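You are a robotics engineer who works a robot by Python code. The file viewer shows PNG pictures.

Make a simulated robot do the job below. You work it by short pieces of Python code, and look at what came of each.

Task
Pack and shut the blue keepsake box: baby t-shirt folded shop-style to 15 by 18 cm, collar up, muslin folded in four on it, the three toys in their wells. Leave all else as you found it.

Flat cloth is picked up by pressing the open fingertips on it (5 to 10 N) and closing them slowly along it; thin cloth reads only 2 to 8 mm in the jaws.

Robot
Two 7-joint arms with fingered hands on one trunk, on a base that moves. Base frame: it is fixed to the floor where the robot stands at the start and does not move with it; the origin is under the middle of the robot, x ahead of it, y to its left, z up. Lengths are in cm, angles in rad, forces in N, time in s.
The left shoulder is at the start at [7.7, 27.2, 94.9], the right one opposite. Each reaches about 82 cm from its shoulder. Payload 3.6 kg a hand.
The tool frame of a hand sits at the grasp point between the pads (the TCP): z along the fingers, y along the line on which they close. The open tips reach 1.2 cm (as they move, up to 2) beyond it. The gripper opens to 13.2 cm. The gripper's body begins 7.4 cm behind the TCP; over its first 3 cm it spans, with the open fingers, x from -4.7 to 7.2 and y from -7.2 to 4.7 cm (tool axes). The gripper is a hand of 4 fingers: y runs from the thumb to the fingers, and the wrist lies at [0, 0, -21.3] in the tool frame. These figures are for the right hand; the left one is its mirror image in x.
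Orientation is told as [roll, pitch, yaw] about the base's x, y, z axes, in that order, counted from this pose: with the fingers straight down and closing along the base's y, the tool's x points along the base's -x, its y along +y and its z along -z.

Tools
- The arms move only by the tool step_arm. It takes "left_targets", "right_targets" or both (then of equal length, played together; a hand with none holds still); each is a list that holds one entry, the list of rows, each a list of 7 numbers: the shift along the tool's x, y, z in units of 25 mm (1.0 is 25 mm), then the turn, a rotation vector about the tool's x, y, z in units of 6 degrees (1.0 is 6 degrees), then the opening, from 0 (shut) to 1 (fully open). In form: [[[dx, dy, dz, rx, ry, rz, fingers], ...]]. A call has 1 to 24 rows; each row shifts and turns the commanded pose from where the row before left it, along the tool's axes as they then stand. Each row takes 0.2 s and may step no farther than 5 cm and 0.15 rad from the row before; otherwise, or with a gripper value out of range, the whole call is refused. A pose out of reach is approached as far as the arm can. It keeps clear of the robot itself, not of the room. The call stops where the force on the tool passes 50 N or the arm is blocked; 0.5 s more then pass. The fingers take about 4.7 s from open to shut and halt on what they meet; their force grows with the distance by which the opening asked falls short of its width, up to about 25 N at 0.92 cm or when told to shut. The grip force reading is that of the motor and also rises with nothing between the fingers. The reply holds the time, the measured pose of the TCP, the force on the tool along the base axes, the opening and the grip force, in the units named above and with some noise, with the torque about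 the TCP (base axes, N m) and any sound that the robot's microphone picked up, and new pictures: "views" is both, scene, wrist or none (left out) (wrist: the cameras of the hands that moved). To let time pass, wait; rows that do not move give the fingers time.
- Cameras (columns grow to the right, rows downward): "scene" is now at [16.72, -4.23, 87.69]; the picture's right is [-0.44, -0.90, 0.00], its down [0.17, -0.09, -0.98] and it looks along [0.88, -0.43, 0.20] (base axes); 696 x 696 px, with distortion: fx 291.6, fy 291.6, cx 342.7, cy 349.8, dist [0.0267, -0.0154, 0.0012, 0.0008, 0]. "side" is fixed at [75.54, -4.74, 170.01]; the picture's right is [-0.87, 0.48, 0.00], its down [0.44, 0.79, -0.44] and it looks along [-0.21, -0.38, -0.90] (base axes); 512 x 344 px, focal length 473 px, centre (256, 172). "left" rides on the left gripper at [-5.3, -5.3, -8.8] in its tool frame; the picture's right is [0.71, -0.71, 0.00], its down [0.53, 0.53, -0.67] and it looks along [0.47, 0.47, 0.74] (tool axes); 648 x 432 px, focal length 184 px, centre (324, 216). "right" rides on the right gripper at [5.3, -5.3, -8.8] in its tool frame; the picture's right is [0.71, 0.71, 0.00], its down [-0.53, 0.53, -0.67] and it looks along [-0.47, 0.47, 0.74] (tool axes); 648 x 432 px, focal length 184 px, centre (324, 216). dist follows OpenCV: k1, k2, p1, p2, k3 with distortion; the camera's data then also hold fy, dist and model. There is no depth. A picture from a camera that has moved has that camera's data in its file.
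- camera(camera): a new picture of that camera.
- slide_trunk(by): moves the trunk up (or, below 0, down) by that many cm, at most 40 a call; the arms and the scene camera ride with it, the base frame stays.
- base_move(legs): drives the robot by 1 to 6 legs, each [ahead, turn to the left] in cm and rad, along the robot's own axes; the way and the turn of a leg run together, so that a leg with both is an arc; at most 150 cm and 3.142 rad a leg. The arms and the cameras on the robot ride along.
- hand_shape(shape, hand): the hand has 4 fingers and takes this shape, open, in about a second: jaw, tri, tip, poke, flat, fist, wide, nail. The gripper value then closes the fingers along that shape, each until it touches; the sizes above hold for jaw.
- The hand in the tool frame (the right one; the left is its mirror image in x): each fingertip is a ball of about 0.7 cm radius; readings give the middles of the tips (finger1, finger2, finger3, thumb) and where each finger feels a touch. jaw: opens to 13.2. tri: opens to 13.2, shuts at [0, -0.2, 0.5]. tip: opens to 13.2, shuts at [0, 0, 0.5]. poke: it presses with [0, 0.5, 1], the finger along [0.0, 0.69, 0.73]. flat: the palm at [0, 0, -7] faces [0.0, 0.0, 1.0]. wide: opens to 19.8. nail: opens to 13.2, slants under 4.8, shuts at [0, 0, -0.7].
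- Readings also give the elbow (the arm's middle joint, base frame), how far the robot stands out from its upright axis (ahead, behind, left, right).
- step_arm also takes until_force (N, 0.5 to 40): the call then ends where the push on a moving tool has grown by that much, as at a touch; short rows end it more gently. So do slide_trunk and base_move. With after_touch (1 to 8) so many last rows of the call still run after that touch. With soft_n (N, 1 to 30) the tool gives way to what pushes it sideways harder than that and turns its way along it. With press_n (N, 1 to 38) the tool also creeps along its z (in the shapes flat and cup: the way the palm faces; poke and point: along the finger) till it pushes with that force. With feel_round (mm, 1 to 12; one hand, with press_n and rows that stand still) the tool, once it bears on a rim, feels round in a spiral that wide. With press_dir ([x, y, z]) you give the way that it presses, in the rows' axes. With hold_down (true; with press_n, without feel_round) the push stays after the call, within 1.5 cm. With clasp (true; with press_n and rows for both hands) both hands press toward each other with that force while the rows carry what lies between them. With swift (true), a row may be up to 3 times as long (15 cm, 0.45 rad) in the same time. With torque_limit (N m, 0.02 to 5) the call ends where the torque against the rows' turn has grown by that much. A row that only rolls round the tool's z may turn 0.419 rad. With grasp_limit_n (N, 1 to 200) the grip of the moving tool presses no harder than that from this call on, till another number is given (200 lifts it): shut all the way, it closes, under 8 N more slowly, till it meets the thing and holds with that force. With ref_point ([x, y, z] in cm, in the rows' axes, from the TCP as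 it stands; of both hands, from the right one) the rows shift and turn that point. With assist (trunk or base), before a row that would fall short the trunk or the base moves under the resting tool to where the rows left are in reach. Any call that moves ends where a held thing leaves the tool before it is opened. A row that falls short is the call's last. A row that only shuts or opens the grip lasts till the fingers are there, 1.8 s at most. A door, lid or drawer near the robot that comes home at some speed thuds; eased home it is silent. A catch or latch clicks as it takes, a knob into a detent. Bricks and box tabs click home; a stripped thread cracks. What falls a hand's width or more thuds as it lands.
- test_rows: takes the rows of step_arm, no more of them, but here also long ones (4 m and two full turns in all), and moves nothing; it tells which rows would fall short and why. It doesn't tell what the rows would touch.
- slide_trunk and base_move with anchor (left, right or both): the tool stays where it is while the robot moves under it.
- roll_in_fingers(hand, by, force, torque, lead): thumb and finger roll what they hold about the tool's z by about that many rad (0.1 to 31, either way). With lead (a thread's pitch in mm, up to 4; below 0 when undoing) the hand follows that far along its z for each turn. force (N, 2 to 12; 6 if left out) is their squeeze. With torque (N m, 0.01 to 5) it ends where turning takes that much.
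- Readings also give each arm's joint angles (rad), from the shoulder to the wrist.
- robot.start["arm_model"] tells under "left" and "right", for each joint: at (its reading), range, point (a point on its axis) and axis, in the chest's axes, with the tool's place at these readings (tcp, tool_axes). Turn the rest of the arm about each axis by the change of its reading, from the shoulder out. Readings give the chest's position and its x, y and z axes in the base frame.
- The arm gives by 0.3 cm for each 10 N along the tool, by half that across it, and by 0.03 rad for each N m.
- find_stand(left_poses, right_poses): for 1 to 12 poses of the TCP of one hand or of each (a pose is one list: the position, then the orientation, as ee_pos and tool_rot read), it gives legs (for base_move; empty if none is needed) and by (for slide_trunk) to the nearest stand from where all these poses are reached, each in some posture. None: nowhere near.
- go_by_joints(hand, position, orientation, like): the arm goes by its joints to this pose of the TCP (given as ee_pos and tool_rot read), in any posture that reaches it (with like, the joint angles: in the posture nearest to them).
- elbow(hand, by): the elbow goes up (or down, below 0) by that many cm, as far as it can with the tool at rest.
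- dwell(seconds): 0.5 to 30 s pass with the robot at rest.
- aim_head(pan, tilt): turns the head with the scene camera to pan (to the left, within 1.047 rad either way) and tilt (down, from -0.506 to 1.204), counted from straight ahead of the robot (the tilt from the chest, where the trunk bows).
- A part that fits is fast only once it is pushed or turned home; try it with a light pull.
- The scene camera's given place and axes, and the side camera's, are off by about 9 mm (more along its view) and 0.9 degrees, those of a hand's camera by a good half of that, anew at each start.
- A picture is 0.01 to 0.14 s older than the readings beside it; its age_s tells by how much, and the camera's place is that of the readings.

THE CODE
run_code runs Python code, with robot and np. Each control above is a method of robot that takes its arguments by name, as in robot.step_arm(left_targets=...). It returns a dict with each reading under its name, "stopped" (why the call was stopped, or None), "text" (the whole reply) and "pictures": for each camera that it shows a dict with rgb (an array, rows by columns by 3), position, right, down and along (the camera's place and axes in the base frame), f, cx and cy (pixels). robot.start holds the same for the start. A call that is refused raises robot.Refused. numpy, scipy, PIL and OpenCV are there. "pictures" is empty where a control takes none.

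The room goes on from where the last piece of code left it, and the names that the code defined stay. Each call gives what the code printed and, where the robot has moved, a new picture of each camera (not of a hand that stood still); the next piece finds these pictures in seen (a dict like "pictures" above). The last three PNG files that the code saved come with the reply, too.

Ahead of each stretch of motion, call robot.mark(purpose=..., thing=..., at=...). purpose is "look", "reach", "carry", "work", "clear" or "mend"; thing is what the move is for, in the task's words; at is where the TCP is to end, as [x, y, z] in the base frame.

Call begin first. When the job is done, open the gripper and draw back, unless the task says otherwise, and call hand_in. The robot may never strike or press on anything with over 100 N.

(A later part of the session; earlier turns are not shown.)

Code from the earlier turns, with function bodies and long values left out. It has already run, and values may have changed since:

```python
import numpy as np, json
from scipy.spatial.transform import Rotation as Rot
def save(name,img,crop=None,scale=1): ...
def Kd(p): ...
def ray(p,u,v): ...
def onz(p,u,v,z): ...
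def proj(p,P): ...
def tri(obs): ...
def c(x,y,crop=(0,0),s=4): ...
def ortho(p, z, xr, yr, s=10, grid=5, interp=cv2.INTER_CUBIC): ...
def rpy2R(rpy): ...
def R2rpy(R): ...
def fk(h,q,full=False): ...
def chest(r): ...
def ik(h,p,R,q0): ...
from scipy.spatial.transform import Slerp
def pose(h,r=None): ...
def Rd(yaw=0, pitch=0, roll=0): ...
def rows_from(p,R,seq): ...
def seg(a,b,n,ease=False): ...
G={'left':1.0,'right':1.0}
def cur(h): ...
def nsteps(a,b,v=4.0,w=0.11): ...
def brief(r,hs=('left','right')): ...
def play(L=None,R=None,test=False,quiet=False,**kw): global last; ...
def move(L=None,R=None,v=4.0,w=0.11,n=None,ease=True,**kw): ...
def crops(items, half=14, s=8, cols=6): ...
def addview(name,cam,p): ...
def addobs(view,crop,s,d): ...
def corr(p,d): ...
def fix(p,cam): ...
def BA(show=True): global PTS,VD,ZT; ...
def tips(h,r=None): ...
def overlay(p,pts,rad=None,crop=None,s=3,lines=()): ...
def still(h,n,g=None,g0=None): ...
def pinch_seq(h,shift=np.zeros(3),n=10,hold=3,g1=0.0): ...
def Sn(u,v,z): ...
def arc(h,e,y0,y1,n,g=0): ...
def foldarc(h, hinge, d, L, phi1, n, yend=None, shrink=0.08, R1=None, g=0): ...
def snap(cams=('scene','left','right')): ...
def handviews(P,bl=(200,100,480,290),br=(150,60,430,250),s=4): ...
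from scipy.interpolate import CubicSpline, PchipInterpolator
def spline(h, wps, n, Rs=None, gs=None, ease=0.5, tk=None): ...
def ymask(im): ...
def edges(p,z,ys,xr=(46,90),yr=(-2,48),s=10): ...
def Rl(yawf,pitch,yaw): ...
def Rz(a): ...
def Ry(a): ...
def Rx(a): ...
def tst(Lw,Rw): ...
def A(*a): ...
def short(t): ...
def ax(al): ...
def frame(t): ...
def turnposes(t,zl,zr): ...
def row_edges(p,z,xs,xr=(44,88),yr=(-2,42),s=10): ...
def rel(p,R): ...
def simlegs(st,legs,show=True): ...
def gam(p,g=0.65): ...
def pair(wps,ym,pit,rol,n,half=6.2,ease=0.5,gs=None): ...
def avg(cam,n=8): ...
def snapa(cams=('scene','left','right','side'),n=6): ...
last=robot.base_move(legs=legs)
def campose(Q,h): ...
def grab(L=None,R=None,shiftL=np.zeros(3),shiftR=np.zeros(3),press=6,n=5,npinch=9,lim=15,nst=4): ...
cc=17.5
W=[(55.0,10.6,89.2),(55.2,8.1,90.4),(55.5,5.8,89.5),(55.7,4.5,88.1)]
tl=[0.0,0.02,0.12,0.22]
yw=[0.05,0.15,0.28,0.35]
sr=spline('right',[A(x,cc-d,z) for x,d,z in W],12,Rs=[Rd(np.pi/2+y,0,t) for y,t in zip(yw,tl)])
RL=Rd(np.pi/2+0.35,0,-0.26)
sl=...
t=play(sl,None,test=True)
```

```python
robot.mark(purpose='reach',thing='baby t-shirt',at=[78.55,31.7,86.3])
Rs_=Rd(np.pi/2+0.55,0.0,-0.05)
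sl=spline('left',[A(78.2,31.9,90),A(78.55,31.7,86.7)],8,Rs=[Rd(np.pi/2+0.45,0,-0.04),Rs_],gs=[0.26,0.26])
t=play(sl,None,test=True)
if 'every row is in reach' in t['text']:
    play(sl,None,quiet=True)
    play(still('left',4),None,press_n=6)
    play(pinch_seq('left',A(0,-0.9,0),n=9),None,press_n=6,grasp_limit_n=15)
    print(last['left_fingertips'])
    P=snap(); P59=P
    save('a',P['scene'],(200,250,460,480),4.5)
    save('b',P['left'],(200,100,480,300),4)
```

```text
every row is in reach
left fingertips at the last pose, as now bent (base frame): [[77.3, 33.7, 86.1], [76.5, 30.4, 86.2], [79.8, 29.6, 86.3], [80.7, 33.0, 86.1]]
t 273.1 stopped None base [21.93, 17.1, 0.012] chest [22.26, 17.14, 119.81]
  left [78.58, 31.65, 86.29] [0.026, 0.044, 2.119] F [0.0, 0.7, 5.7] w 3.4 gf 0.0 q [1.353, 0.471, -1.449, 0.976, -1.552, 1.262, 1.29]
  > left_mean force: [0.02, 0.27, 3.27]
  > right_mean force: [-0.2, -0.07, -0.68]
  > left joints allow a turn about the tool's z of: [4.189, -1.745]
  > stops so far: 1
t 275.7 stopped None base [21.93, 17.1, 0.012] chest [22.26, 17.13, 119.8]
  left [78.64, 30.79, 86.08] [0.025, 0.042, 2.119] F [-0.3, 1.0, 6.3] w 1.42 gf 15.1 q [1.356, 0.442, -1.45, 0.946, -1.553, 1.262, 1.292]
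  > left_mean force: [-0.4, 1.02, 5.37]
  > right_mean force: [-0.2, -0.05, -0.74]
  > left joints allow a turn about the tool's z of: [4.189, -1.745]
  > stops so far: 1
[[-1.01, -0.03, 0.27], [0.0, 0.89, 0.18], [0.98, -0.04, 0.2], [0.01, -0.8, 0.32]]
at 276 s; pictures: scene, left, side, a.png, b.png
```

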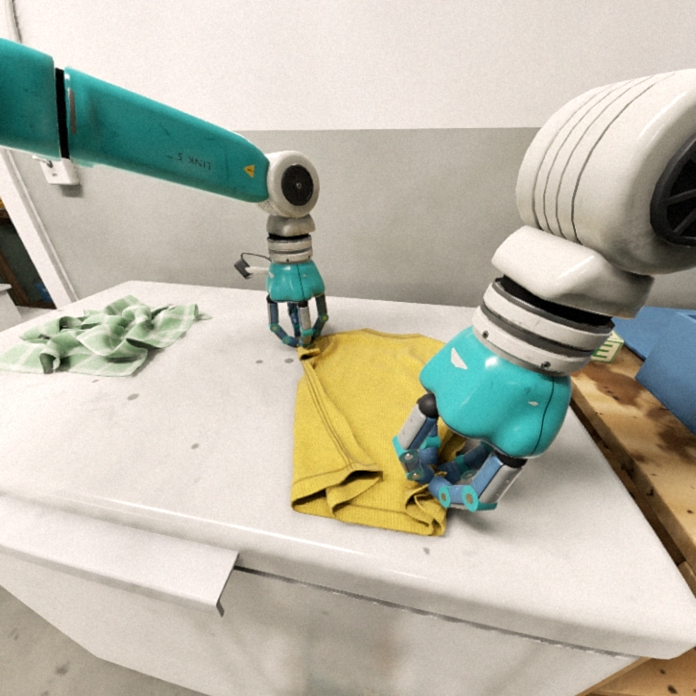

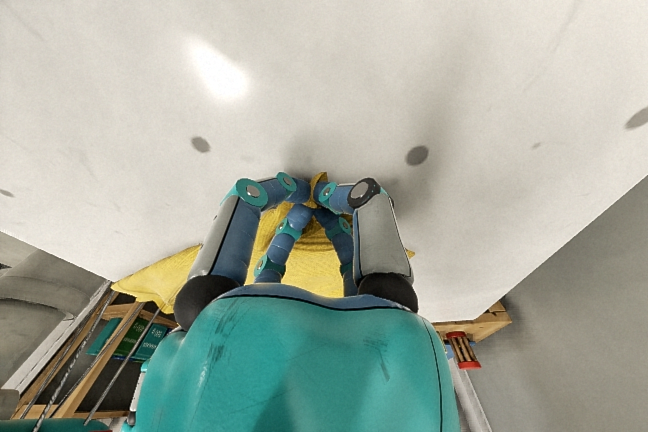

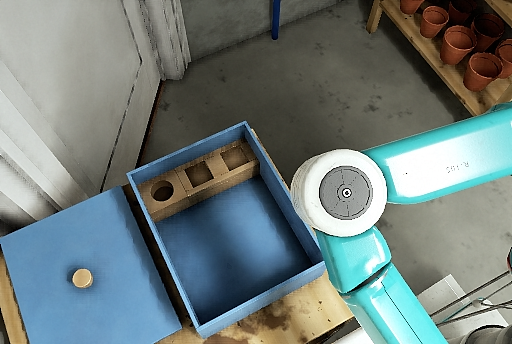

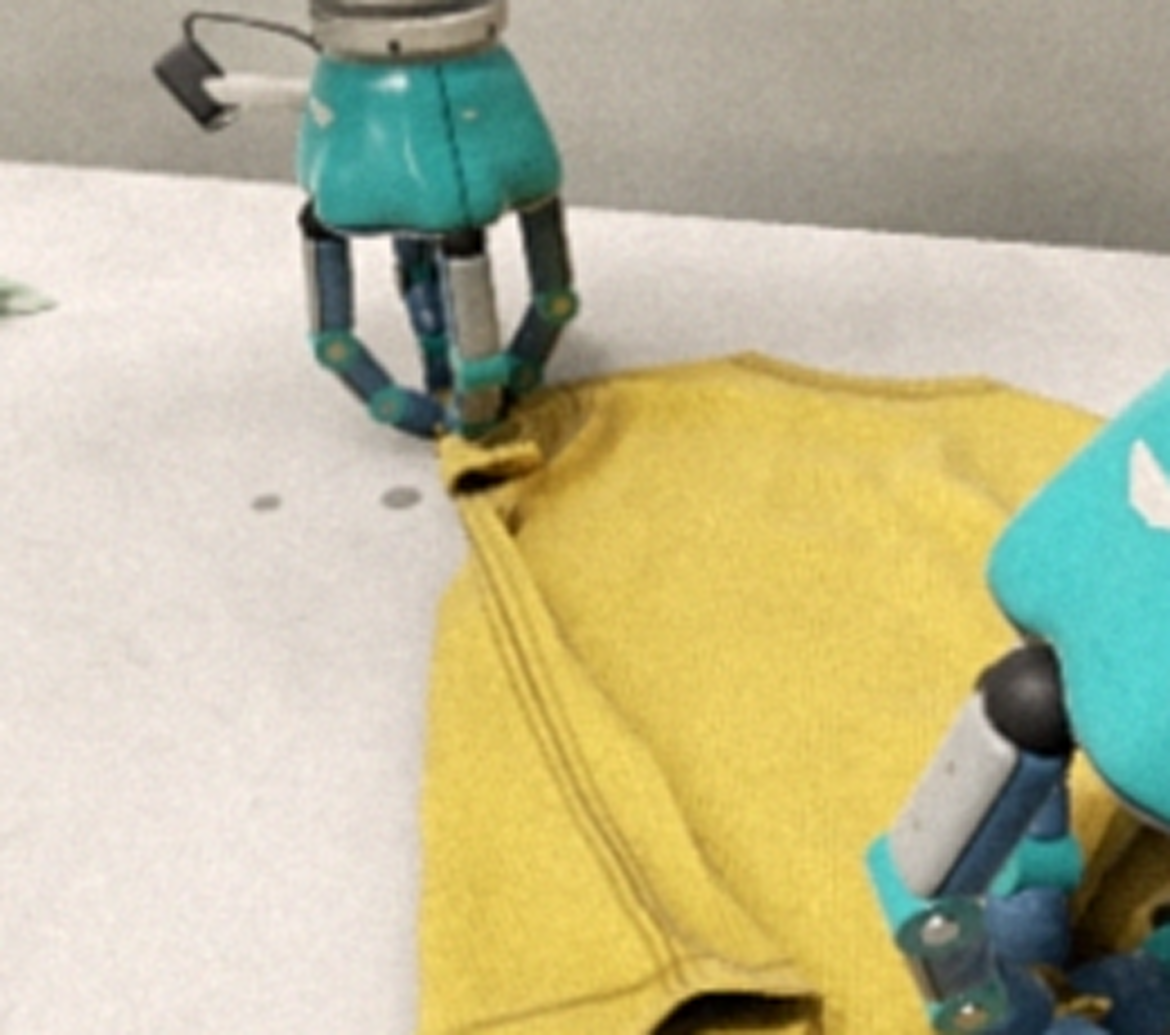

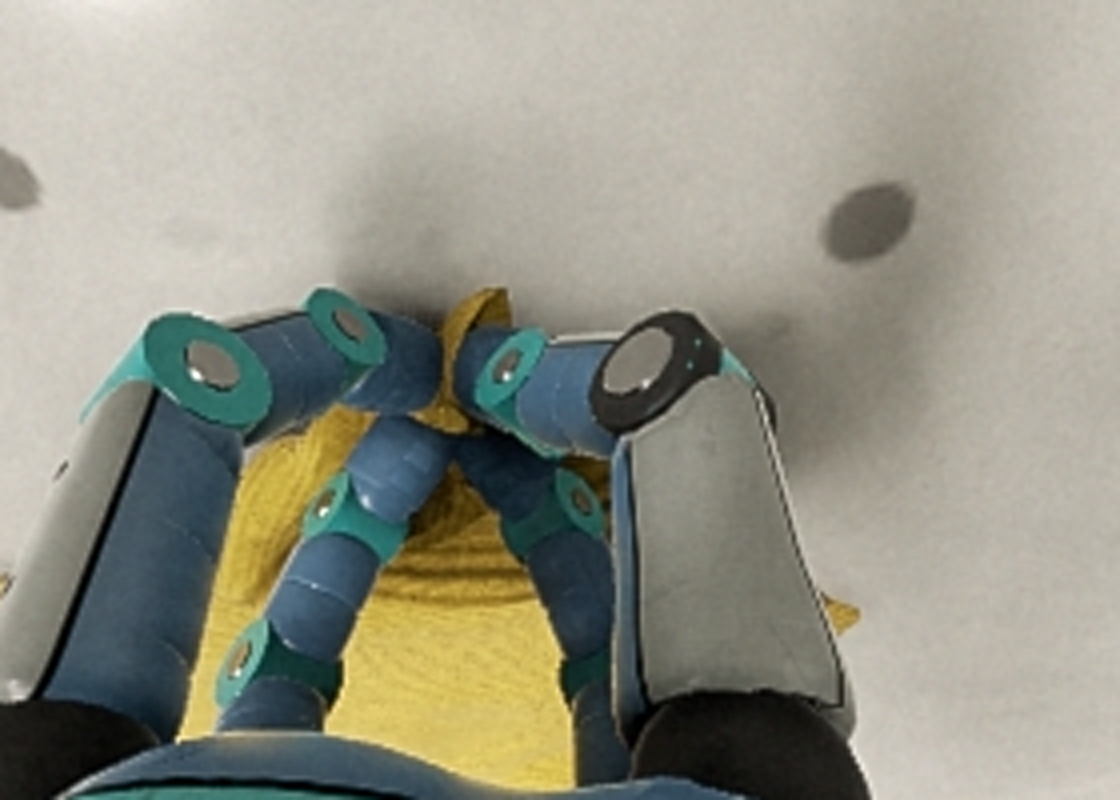

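```python
robot.mark(purpose='work',thing='baby t-shirt',at=[78.6,20.3,89])
for rl,pt in ((0.6,-0.3),(0.5,-0.3),(0.4,-0.25),(0.3,-0.2)):
    yw=np.pi/2+0.55
    sl=spline('left',[A(78.6,29.8,89),A(78.6,26.5,90.9),A(78.6,23,90.6),A(78.6,20.3,89.0)],12,Rs=[Rd(yw,pt*0.2,rl*0.15),Rd(yw,pt*0.55,rl*0.55),Rd(yw,pt*0.85,rl*0.85),Rd(yw,pt,rl)])
    t=play(sl,None,test=True)
    if 'every row is in reach' in t['text']: break
print(rl,pt)
if 'every row is in reach' in t['text']:
    play(sl,None)
    P=snap(); P60=P
    save('a',P['scene'],(230,260,490,560),4)
    save('b',np.hstack([ortho(fix(P[k],k),85.8,(50,90),(0,38),16,grid=2) for k in ('scene','left')]))
```

```text
left hand would fall short: row 9, 10, 11, 12 (row 9: the arm would meet the robot's body; short by 0.5 cm and 0.017 rad; the last pose is in reach with the trunk moved by -40.0 cm; with assist the robot looks for a place from which the rows are in reach)
left fingertips at the last pose, as now bent (base frame): [[78.0, 21.1, 88.8], [77.9, 20.0, 88.1], [79.2, 19.7, 88.3], [79.2, 20.8, 88.9]]
left hand would fall short: row 11, 12 (row 11: the arm would meet the robot's body; short by 0.9 cm and 0.017 rad; the last pose is in reach with the trunk moved by -10.0 cm; with assist the robot looks for a place from which the rows are in reach)
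left fingertips at the last pose, as now bent (base frame): [[78.0, 21.1, 88.7], [77.9, 19.9, 88.1], [79.2, 19.7, 88.4], [79.2, 20.8, 88.9]]
left hand would fall short: row 12 (row 12: the arm would meet the robot's body; short by 0.4 cm and 0.0 rad; the last pose is in reach with the trunk moved by -5.0 cm; with assist the robot looks for a place from which the rows are in reach)
left fingertips at the last pose, as now bent (base frame): [[78.0, 21.2, 88.7], [77.9, 19.9, 88.2], [79.1, 19.7, 88.4], [79.2, 20.8, 88.8]]
every row is in reach
left fingertips at the last pose, as now bent (base frame): [[78.1, 21.2, 88.6], [77.9, 19.9, 88.2], [79.1, 19.6, 88.4], [79.3, 20.7, 88.7]]
0.3 -0.2
t 278.6 stopped None base [21.93, 17.1, 0.012] chest [22.35, 17.15, 119.78]
  left [78.6, 20.3, 88.72] [-0.33, -0.138, 2.176] F [0.0, -0.3, 0.2] w 1.38 gf 14.7 q [1.538, -0.007, -1.613, 0.625, -1.737, 1.403, 1.557]
  > left joints allow a turn about the tool's z of: [4.538, -1.396]
  > stops so far: 1
at 279 s; pictures: scene, left, side, a.png, b.png
```

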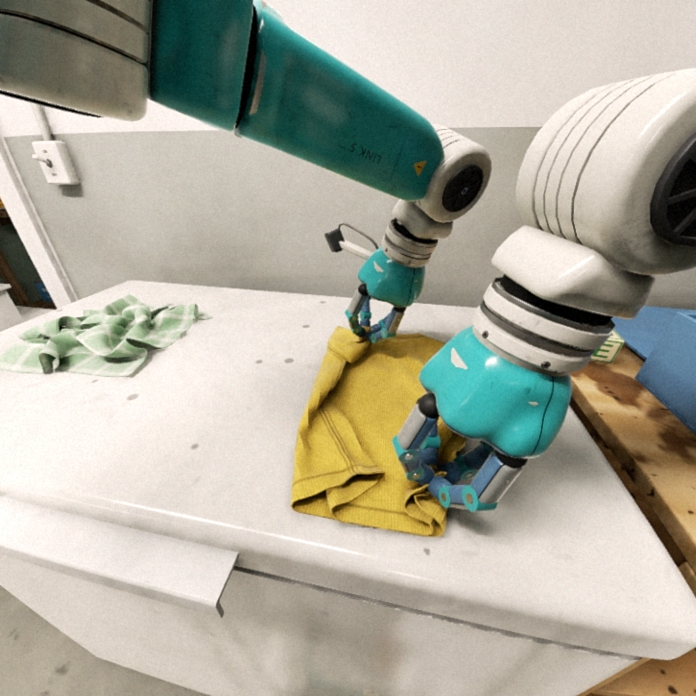

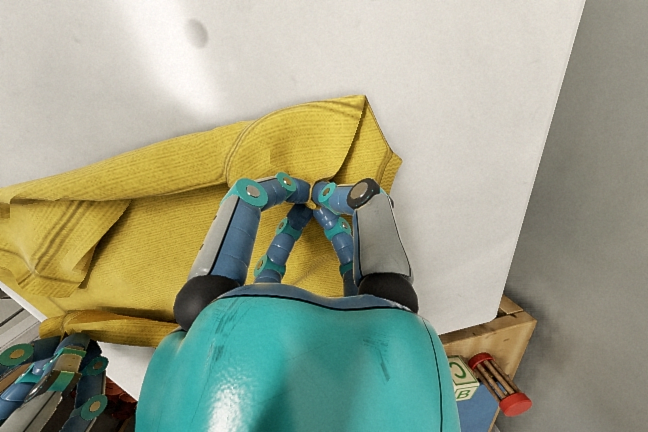

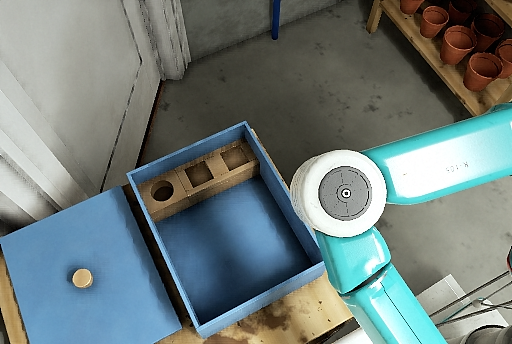

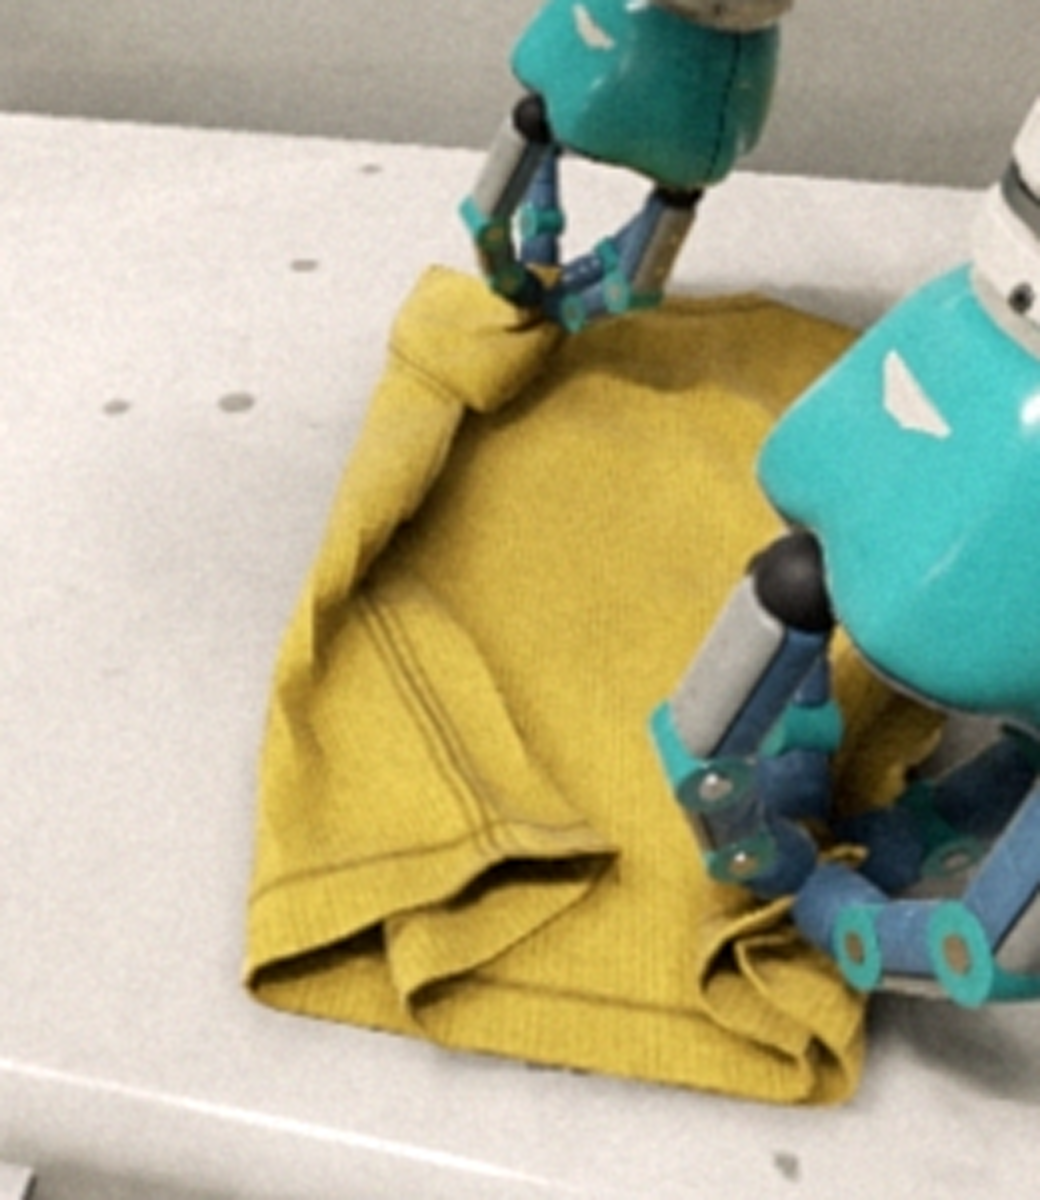

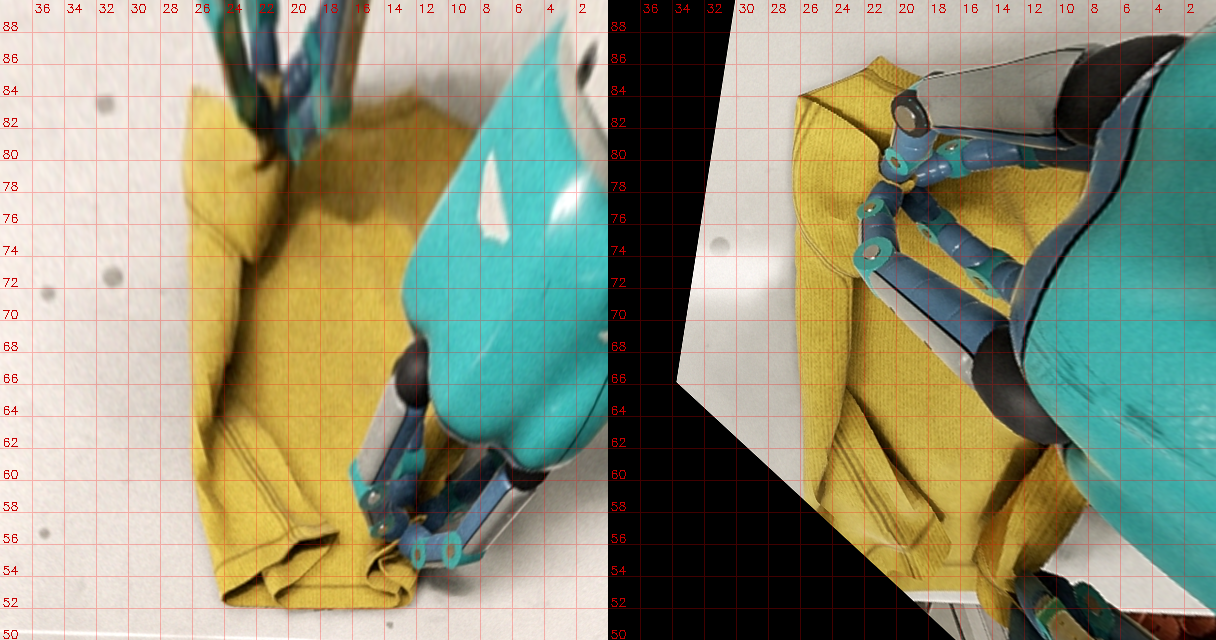

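```python
robot.mark(purpose='work',thing='baby t-shirt',at=[78.4,16.6,88.6])
for rl,pt in ((0.2,-0.25),(0.1,-0.25),(0.0,-0.25),(-0.1,-0.25)):
    sl=spline('left',[A(78.4,16.6,88.6)],6,Rs=[Rd(yw,pt,rl)])
    t=play(sl,None,test=True)
    if 'every row is in reach' in t['text']: break
print(rl,pt)
if 'every row is in reach' in t['text']:
    play(sl,None)
    P=snap(); P61=P
    save('a',P['scene'],(230,260,490,560),4)
    save('b',np.hstack([ortho(fix(P[k],k),85.8,(50,90),(0,38),16,grid=2) for k in ('scene','left')]))
```

```text
every row is in reach
left fingertips at the last pose, as now bent (base frame): [[77.9, 17.5, 88.3], [77.7, 16.1, 88.1], [78.9, 15.9, 88.4], [79.1, 17.0, 88.5]]
0.2 -0.25
t 280.1 stopped None base [21.93, 17.1, 0.012] chest [22.34, 17.13, 119.79]
  left [78.4, 16.58, 88.59] [-0.312, -0.042, 2.147] F [-0.1, 0.0, -0.1] w 1.38 gf 14.7 q [1.541, -0.038, -1.588, 0.634, -1.744, 1.323, 1.59]
  > left joints allow a turn about the tool's z of: [4.538, -1.396]
  > stops so far: 1
at 280 s; pictures: scene, left, side, a.png, b.png
```

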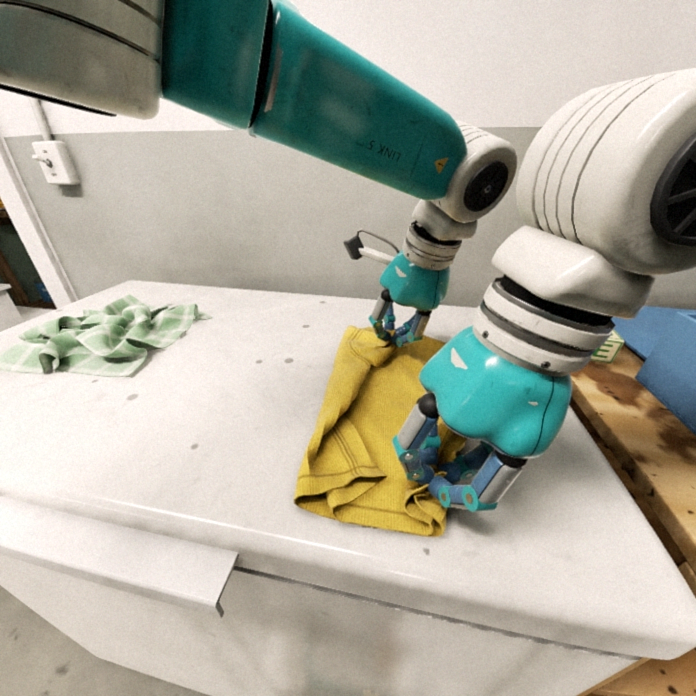

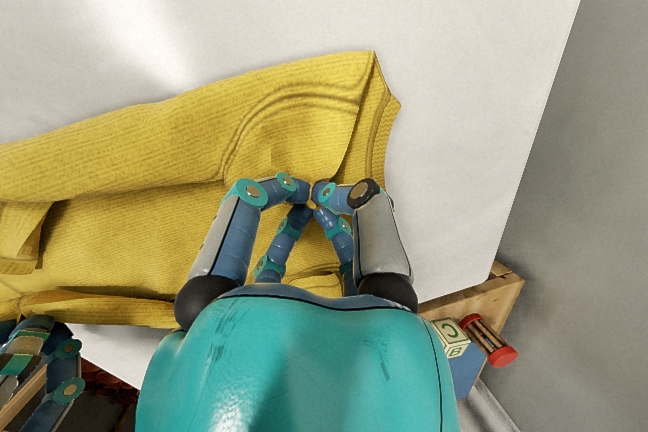

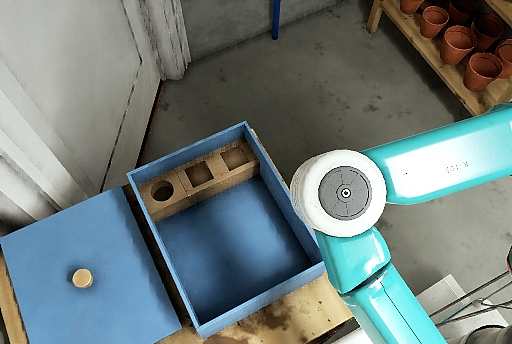

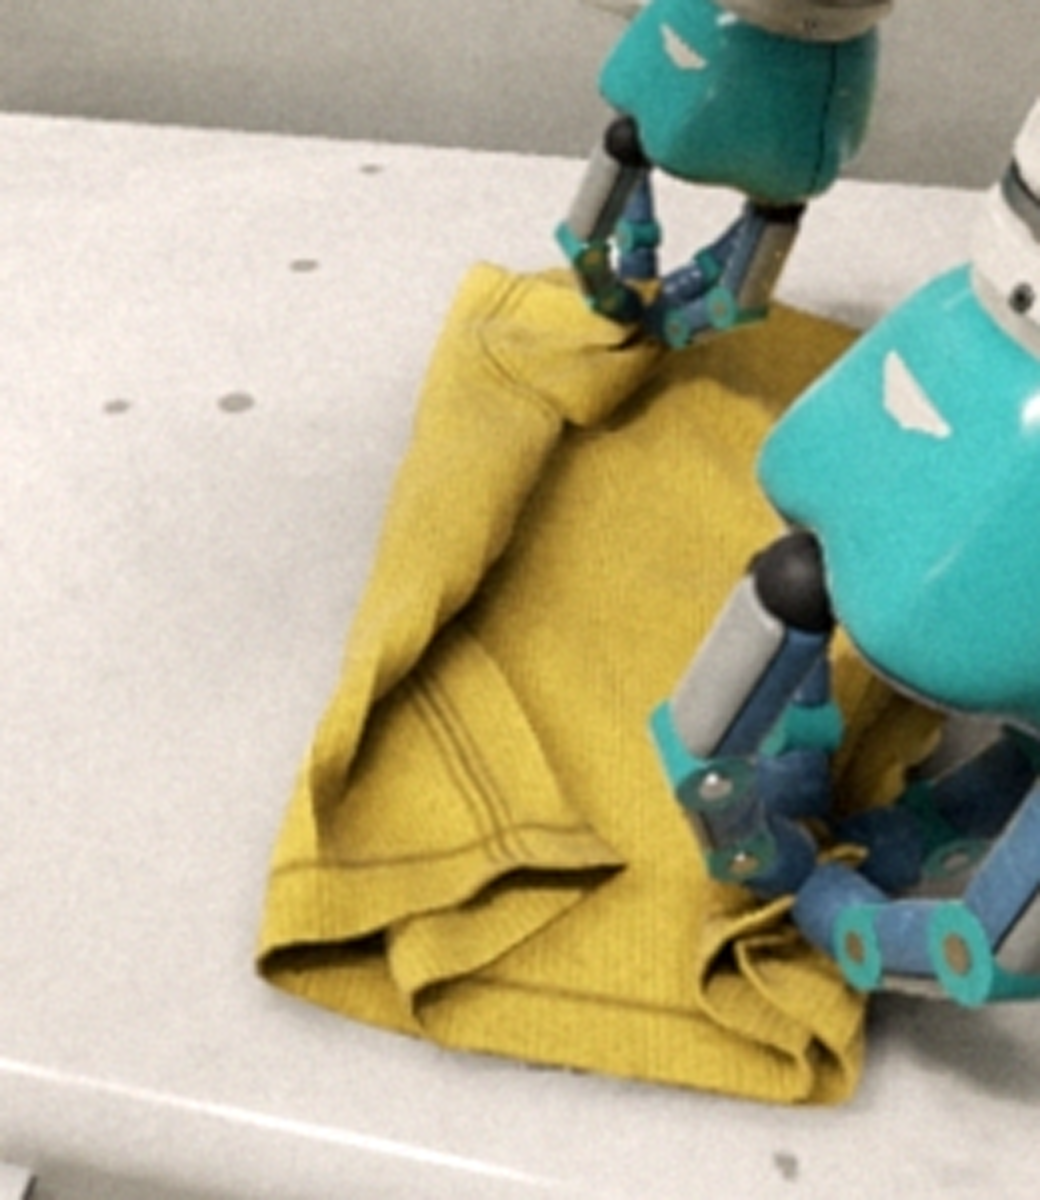

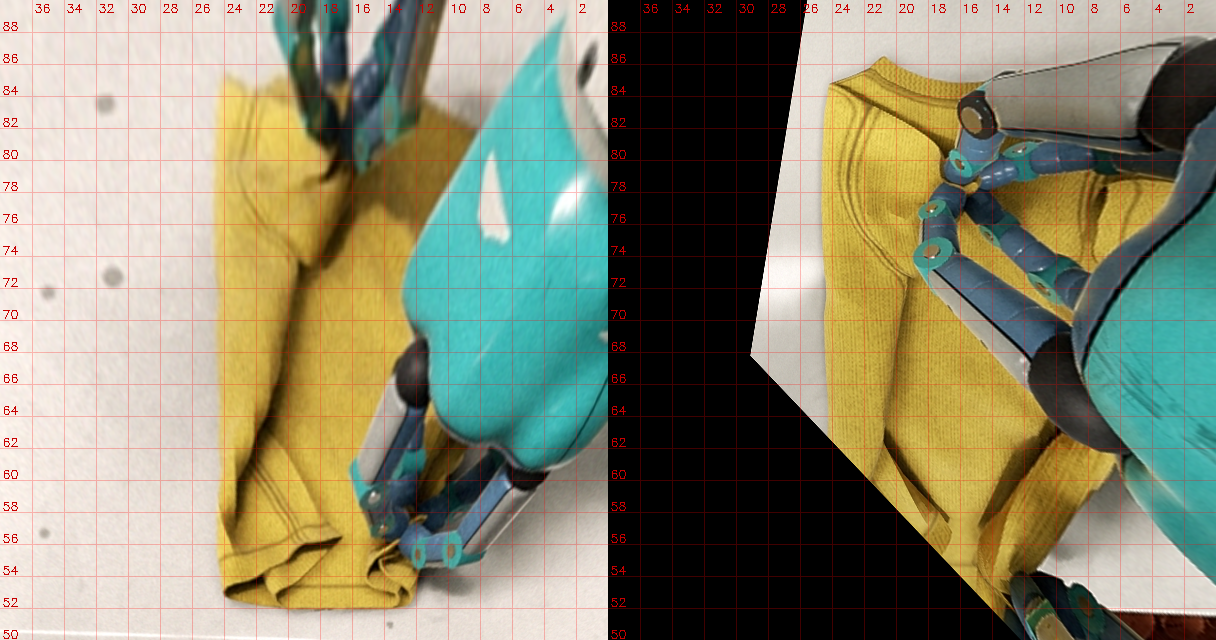

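```python
robot.mark(purpose='clear',thing='baby t-shirt',at=[76,28,98])
pl,Rl_,_=cur('left')
sl=[(pl+A(0,-0.1,0),Rl_,0.15),(pl+A(0,-0.3,-0.1),Rl_,0.22),(pl+A(0,-0.5,-0.1),Rl_,0.24),(pl+A(0,-0.5,0.1),Rl_,0.24)]
G['left']=0.24
sl+=spline('left',[pl+A(-0.2,-0.3,3.2),A(77,22,96),A(76,29,98)],9,Rs=[Rd(yw,-0.25,0.12),Rd(np.pi/2+0.3,-0.2,0),Rd(np.pi/2,-0.15,-0.05)])
t=play(sl,None,test=True)
if 'every row is in reach' in t['text']:
    play(sl,None)
robot.mark(purpose='work',thing='baby t-shirt',at=[54.6,14.4,88])
y0=np.pi/2
sr=spline('right',[A(55.4,10,89.6),A(55.0,7.6,88.9),A(54.8,9.4,89.3),A(54.6,12,89.0),A(54.6,14.4,88.1)],16,Rs=[Rd(y0+0.2,0,0.1),Rd(y0+0.05,0,-0.1),Rd(y0,0,-0.3),Rd(y0,0,-0.45),Rd(y0,0,-0.55)],ease=0.3)
t=play(None,sr,test=True)
if 'every row is in reach' in t['text']:
    play(None,sr)
P=snap(); P62=P
save('a',P['scene'],(230,280,560,580),4)
save('b',np.hstack([ortho(fix(P[k],k),85.8,(50,90),(-2,32),16,grid=2) for k in ('scene','left','right')]))
```

```text
every row is in reach
left fingertips at the last pose, as now bent (base frame): [[75.9, 30.0, 97.6], [75.0, 29.0, 97.6], [75.9, 28.2, 97.8], [76.7, 29.0, 97.8]]
t 283.7 stopped None base [21.93, 17.1, 0.012] chest [22.34, 17.11, 119.78]
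  left [75.9, 28.98, 98.02] [-0.157, 0.051, 1.569] F [0.1, -0.3, -0.5] w 3.14 gf 0.1 q [1.546, 0.668, -1.445, 1.445, -1.597, 1.292, 1.087]
  > left joints allow a turn about the tool's z of: [4.014, -1.92]
  > stops so far: 1
every row is in reach
right fingertips at the last pose, as now bent (base frame): [[54.5, 13.5, 88.3], [53.7, 14.3, 87.9], [54.5, 15.0, 87.6], [55.5, 14.3, 87.9]]
t 287.4 stopped None base [21.93, 17.1, 0.012] chest [22.35, 17.13, 119.78]
  right [54.58, 14.39, 88.13] [-0.004, 0.55, 1.569] F [0.8, -0.5, -0.4] w 1.72 gf 14.9 q [1.646, 0.065, -1.763, 1.494, -1.456, 1.616, 1.73]
  > right joints allow a turn about the tool's z of: [1.222, -4.712]
  > stops so far: 1
at 287 s; pictures: scene, right, left, side, a.png, b.png
```

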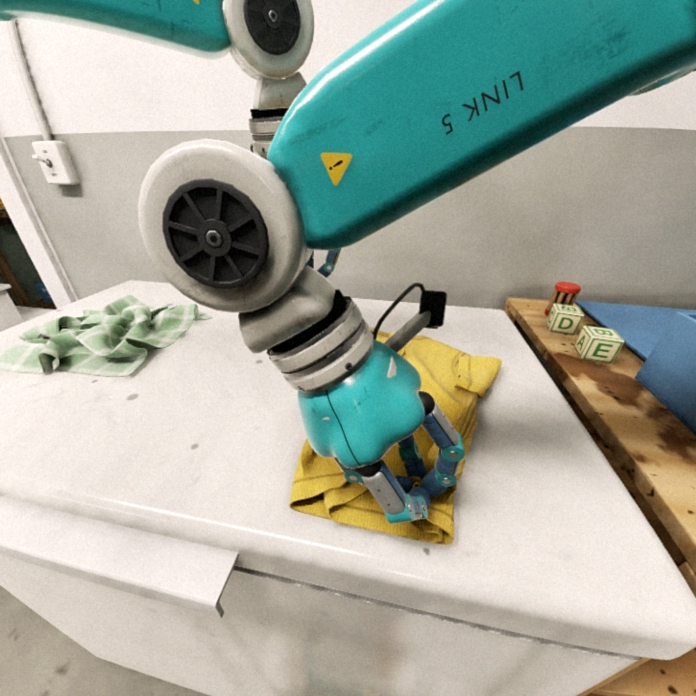

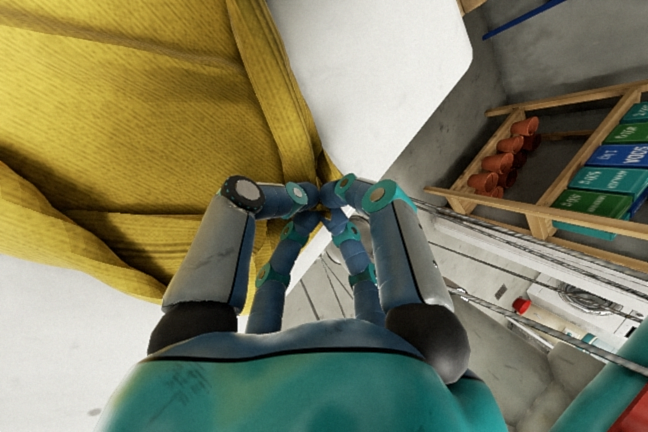

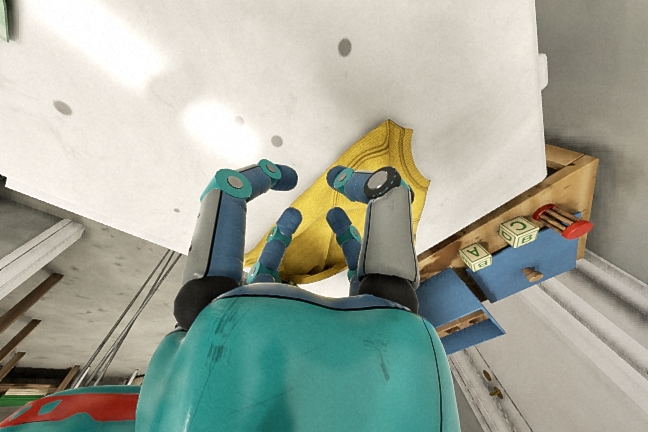

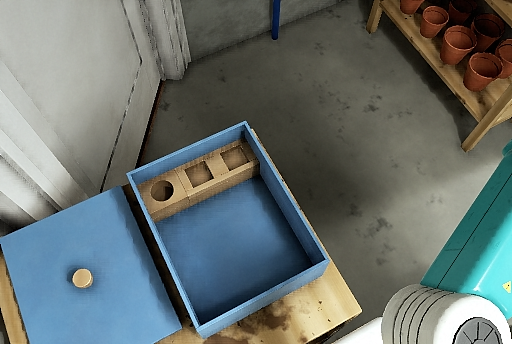

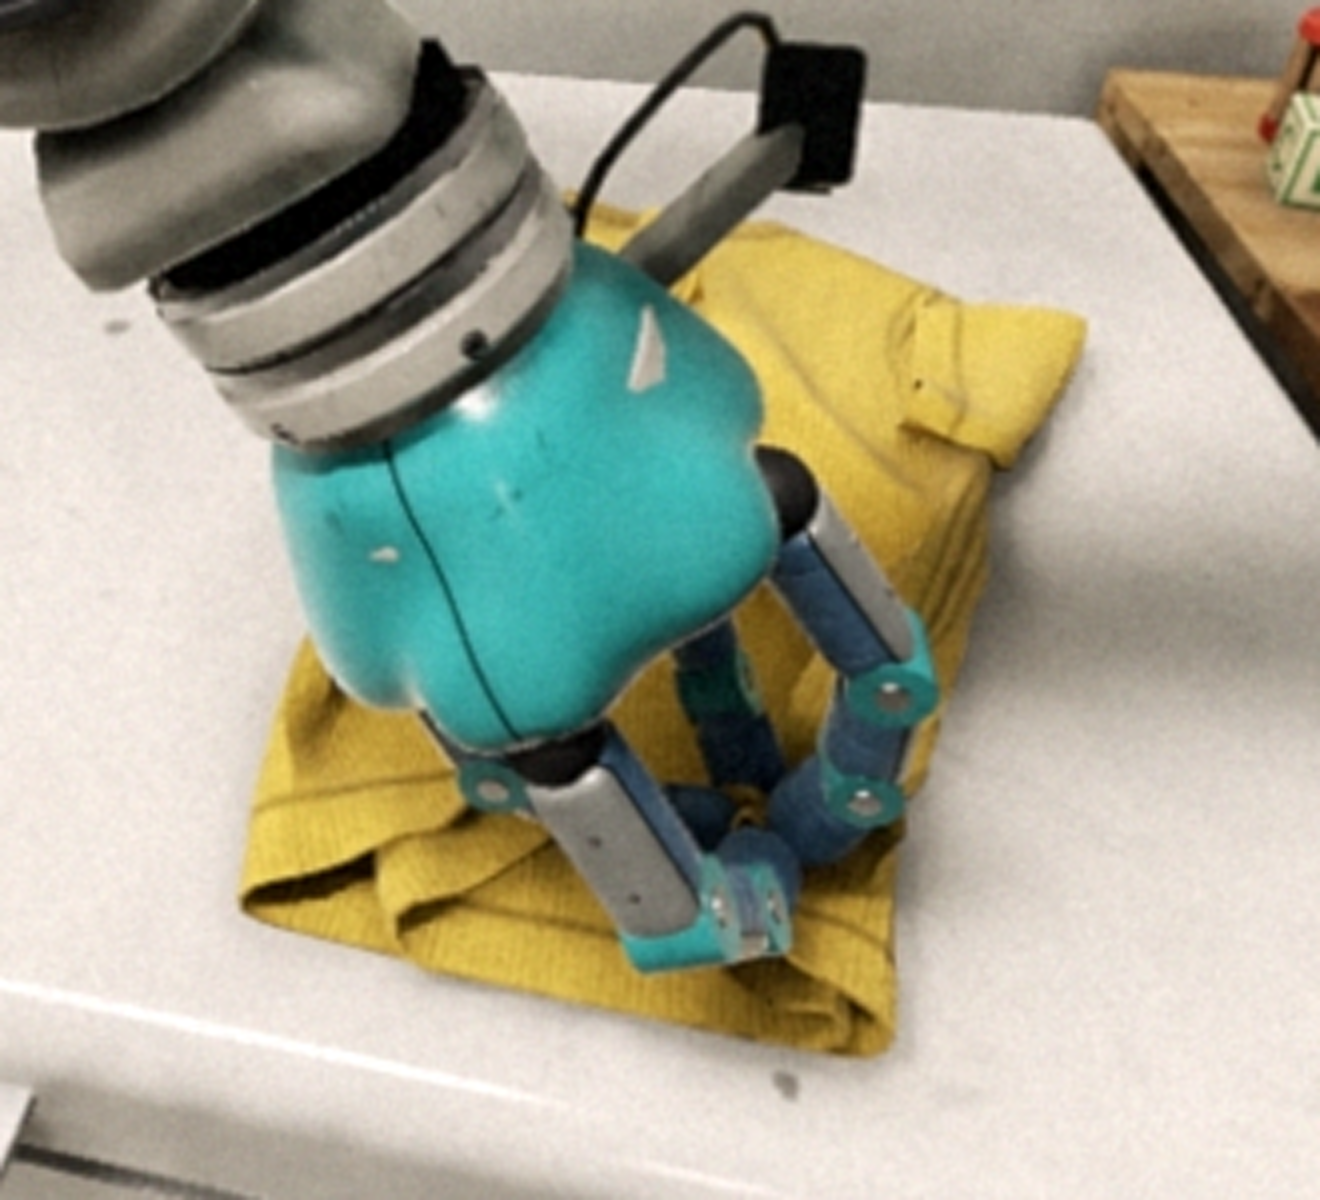

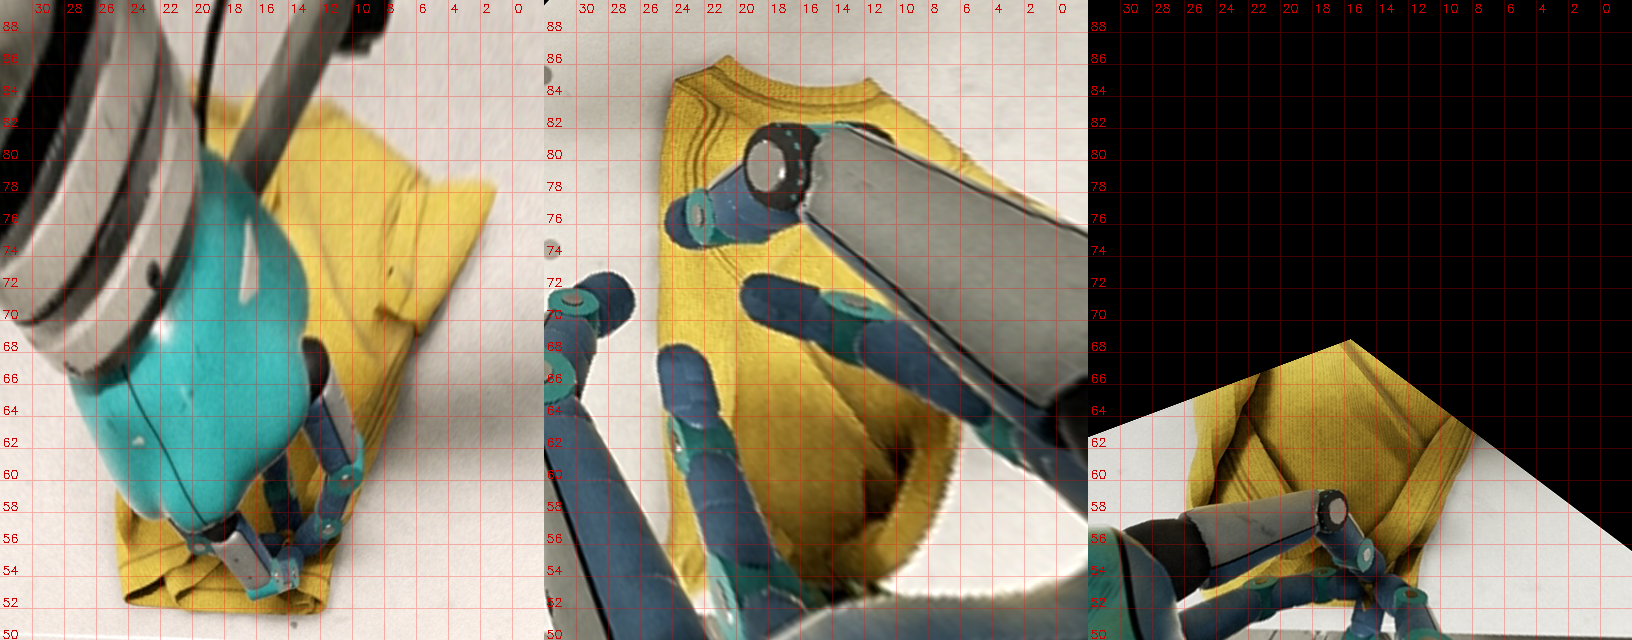

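```python
robot.mark(purpose='reach',thing='baby t-shirt',at=[75,2.5,92.5])
pr,Rr_,_=cur('right')
sr=[(pr+A(0,0.2,0),Rr_,0.15),(pr+A(0,0.5,0.1),Rd(y0,0,-0.5),0.22),(pr+A(0,0.9,0.0),Rd(y0,0,-0.4),0.23),(pr+A(0,1.3,-0.1),Rd(y0,0,-0.3),0.23)]
G['right']=0.23
p1=sr[-1][0]
# continue from the end of the release
import copy
def spline_from(start,wps,n,Rs,gs,ease=0.5):
    p,R,g=start; W=np.array([p]+[np.array(w,float) for w in wps])
    t=np.r_[0,np.cumsum(np.maximum(np.linalg.norm(np.diff(W,axis=0),axis=1),0.3))]; t=t/t[-1]
    f=PchipInterpolator(t,W); sl=Slerp(t,Rot.from_matrix([R]+list(Rs))); gg=[g]+list(gs); s=[]
    for k in range(1,n+1):
        a=k/n; a=min(1.,(1-ease)*a+ease*(0.5-0.5*np.cos(np.pi*a)))
        s.append((f(a),sl(a).as_matrix(),float(np.interp(a,t,gg))))
    return s
sr+=spline_from(sr[-1],[p1+A(0.2,0,3.5),A(61,11,95),A(70,4,95),A(74.5,2.5,92.5)],13,[Rd(y0,0,-0.25),Rd(y0-0.15,0,-0.12),Rd(y0-0.4,-0.03,0),Rd(y0-0.5,-0.03,0.03)],[0.23,0.24,0.26,0.26])
t=play(None,sr,test=True)
if 'every row is in reach' in t['text']:
    play(None,sr)
P=snap(); P63=P
save('a',P['scene'],(230,280,560,580),4)
save('b',np.hstack([ortho(fix(P[k],k),85.8,(50,90),(-2,32),16,grid=2) for k in ('scene','left','right')]))
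```

```text
every row is in reach
right fingertips at the last pose, as now bent (base frame): [[74.0, 1.8, 92.1], [73.8, 3.0, 92.3], [74.8, 3.2, 92.4], [75.3, 2.2, 92.3]]
t 291.8 stopped None base [21.93, 17.1, 0.012] chest [22.35, 17.13, 119.82]
  right [74.47, 2.57, 92.48] [-0.014, -0.044, 1.074] F [-0.1, 0.0, -0.7] w 3.32 gf 0.1 q [1.504, 0.703, -1.576, 1.422, -1.489, 1.225, 1.51]
  > right joints allow a turn about the tool's z of: [1.571, -4.363]
  > stops so far: 1
at 292 s; pictures: scene, right, side, a.png, b.png
```

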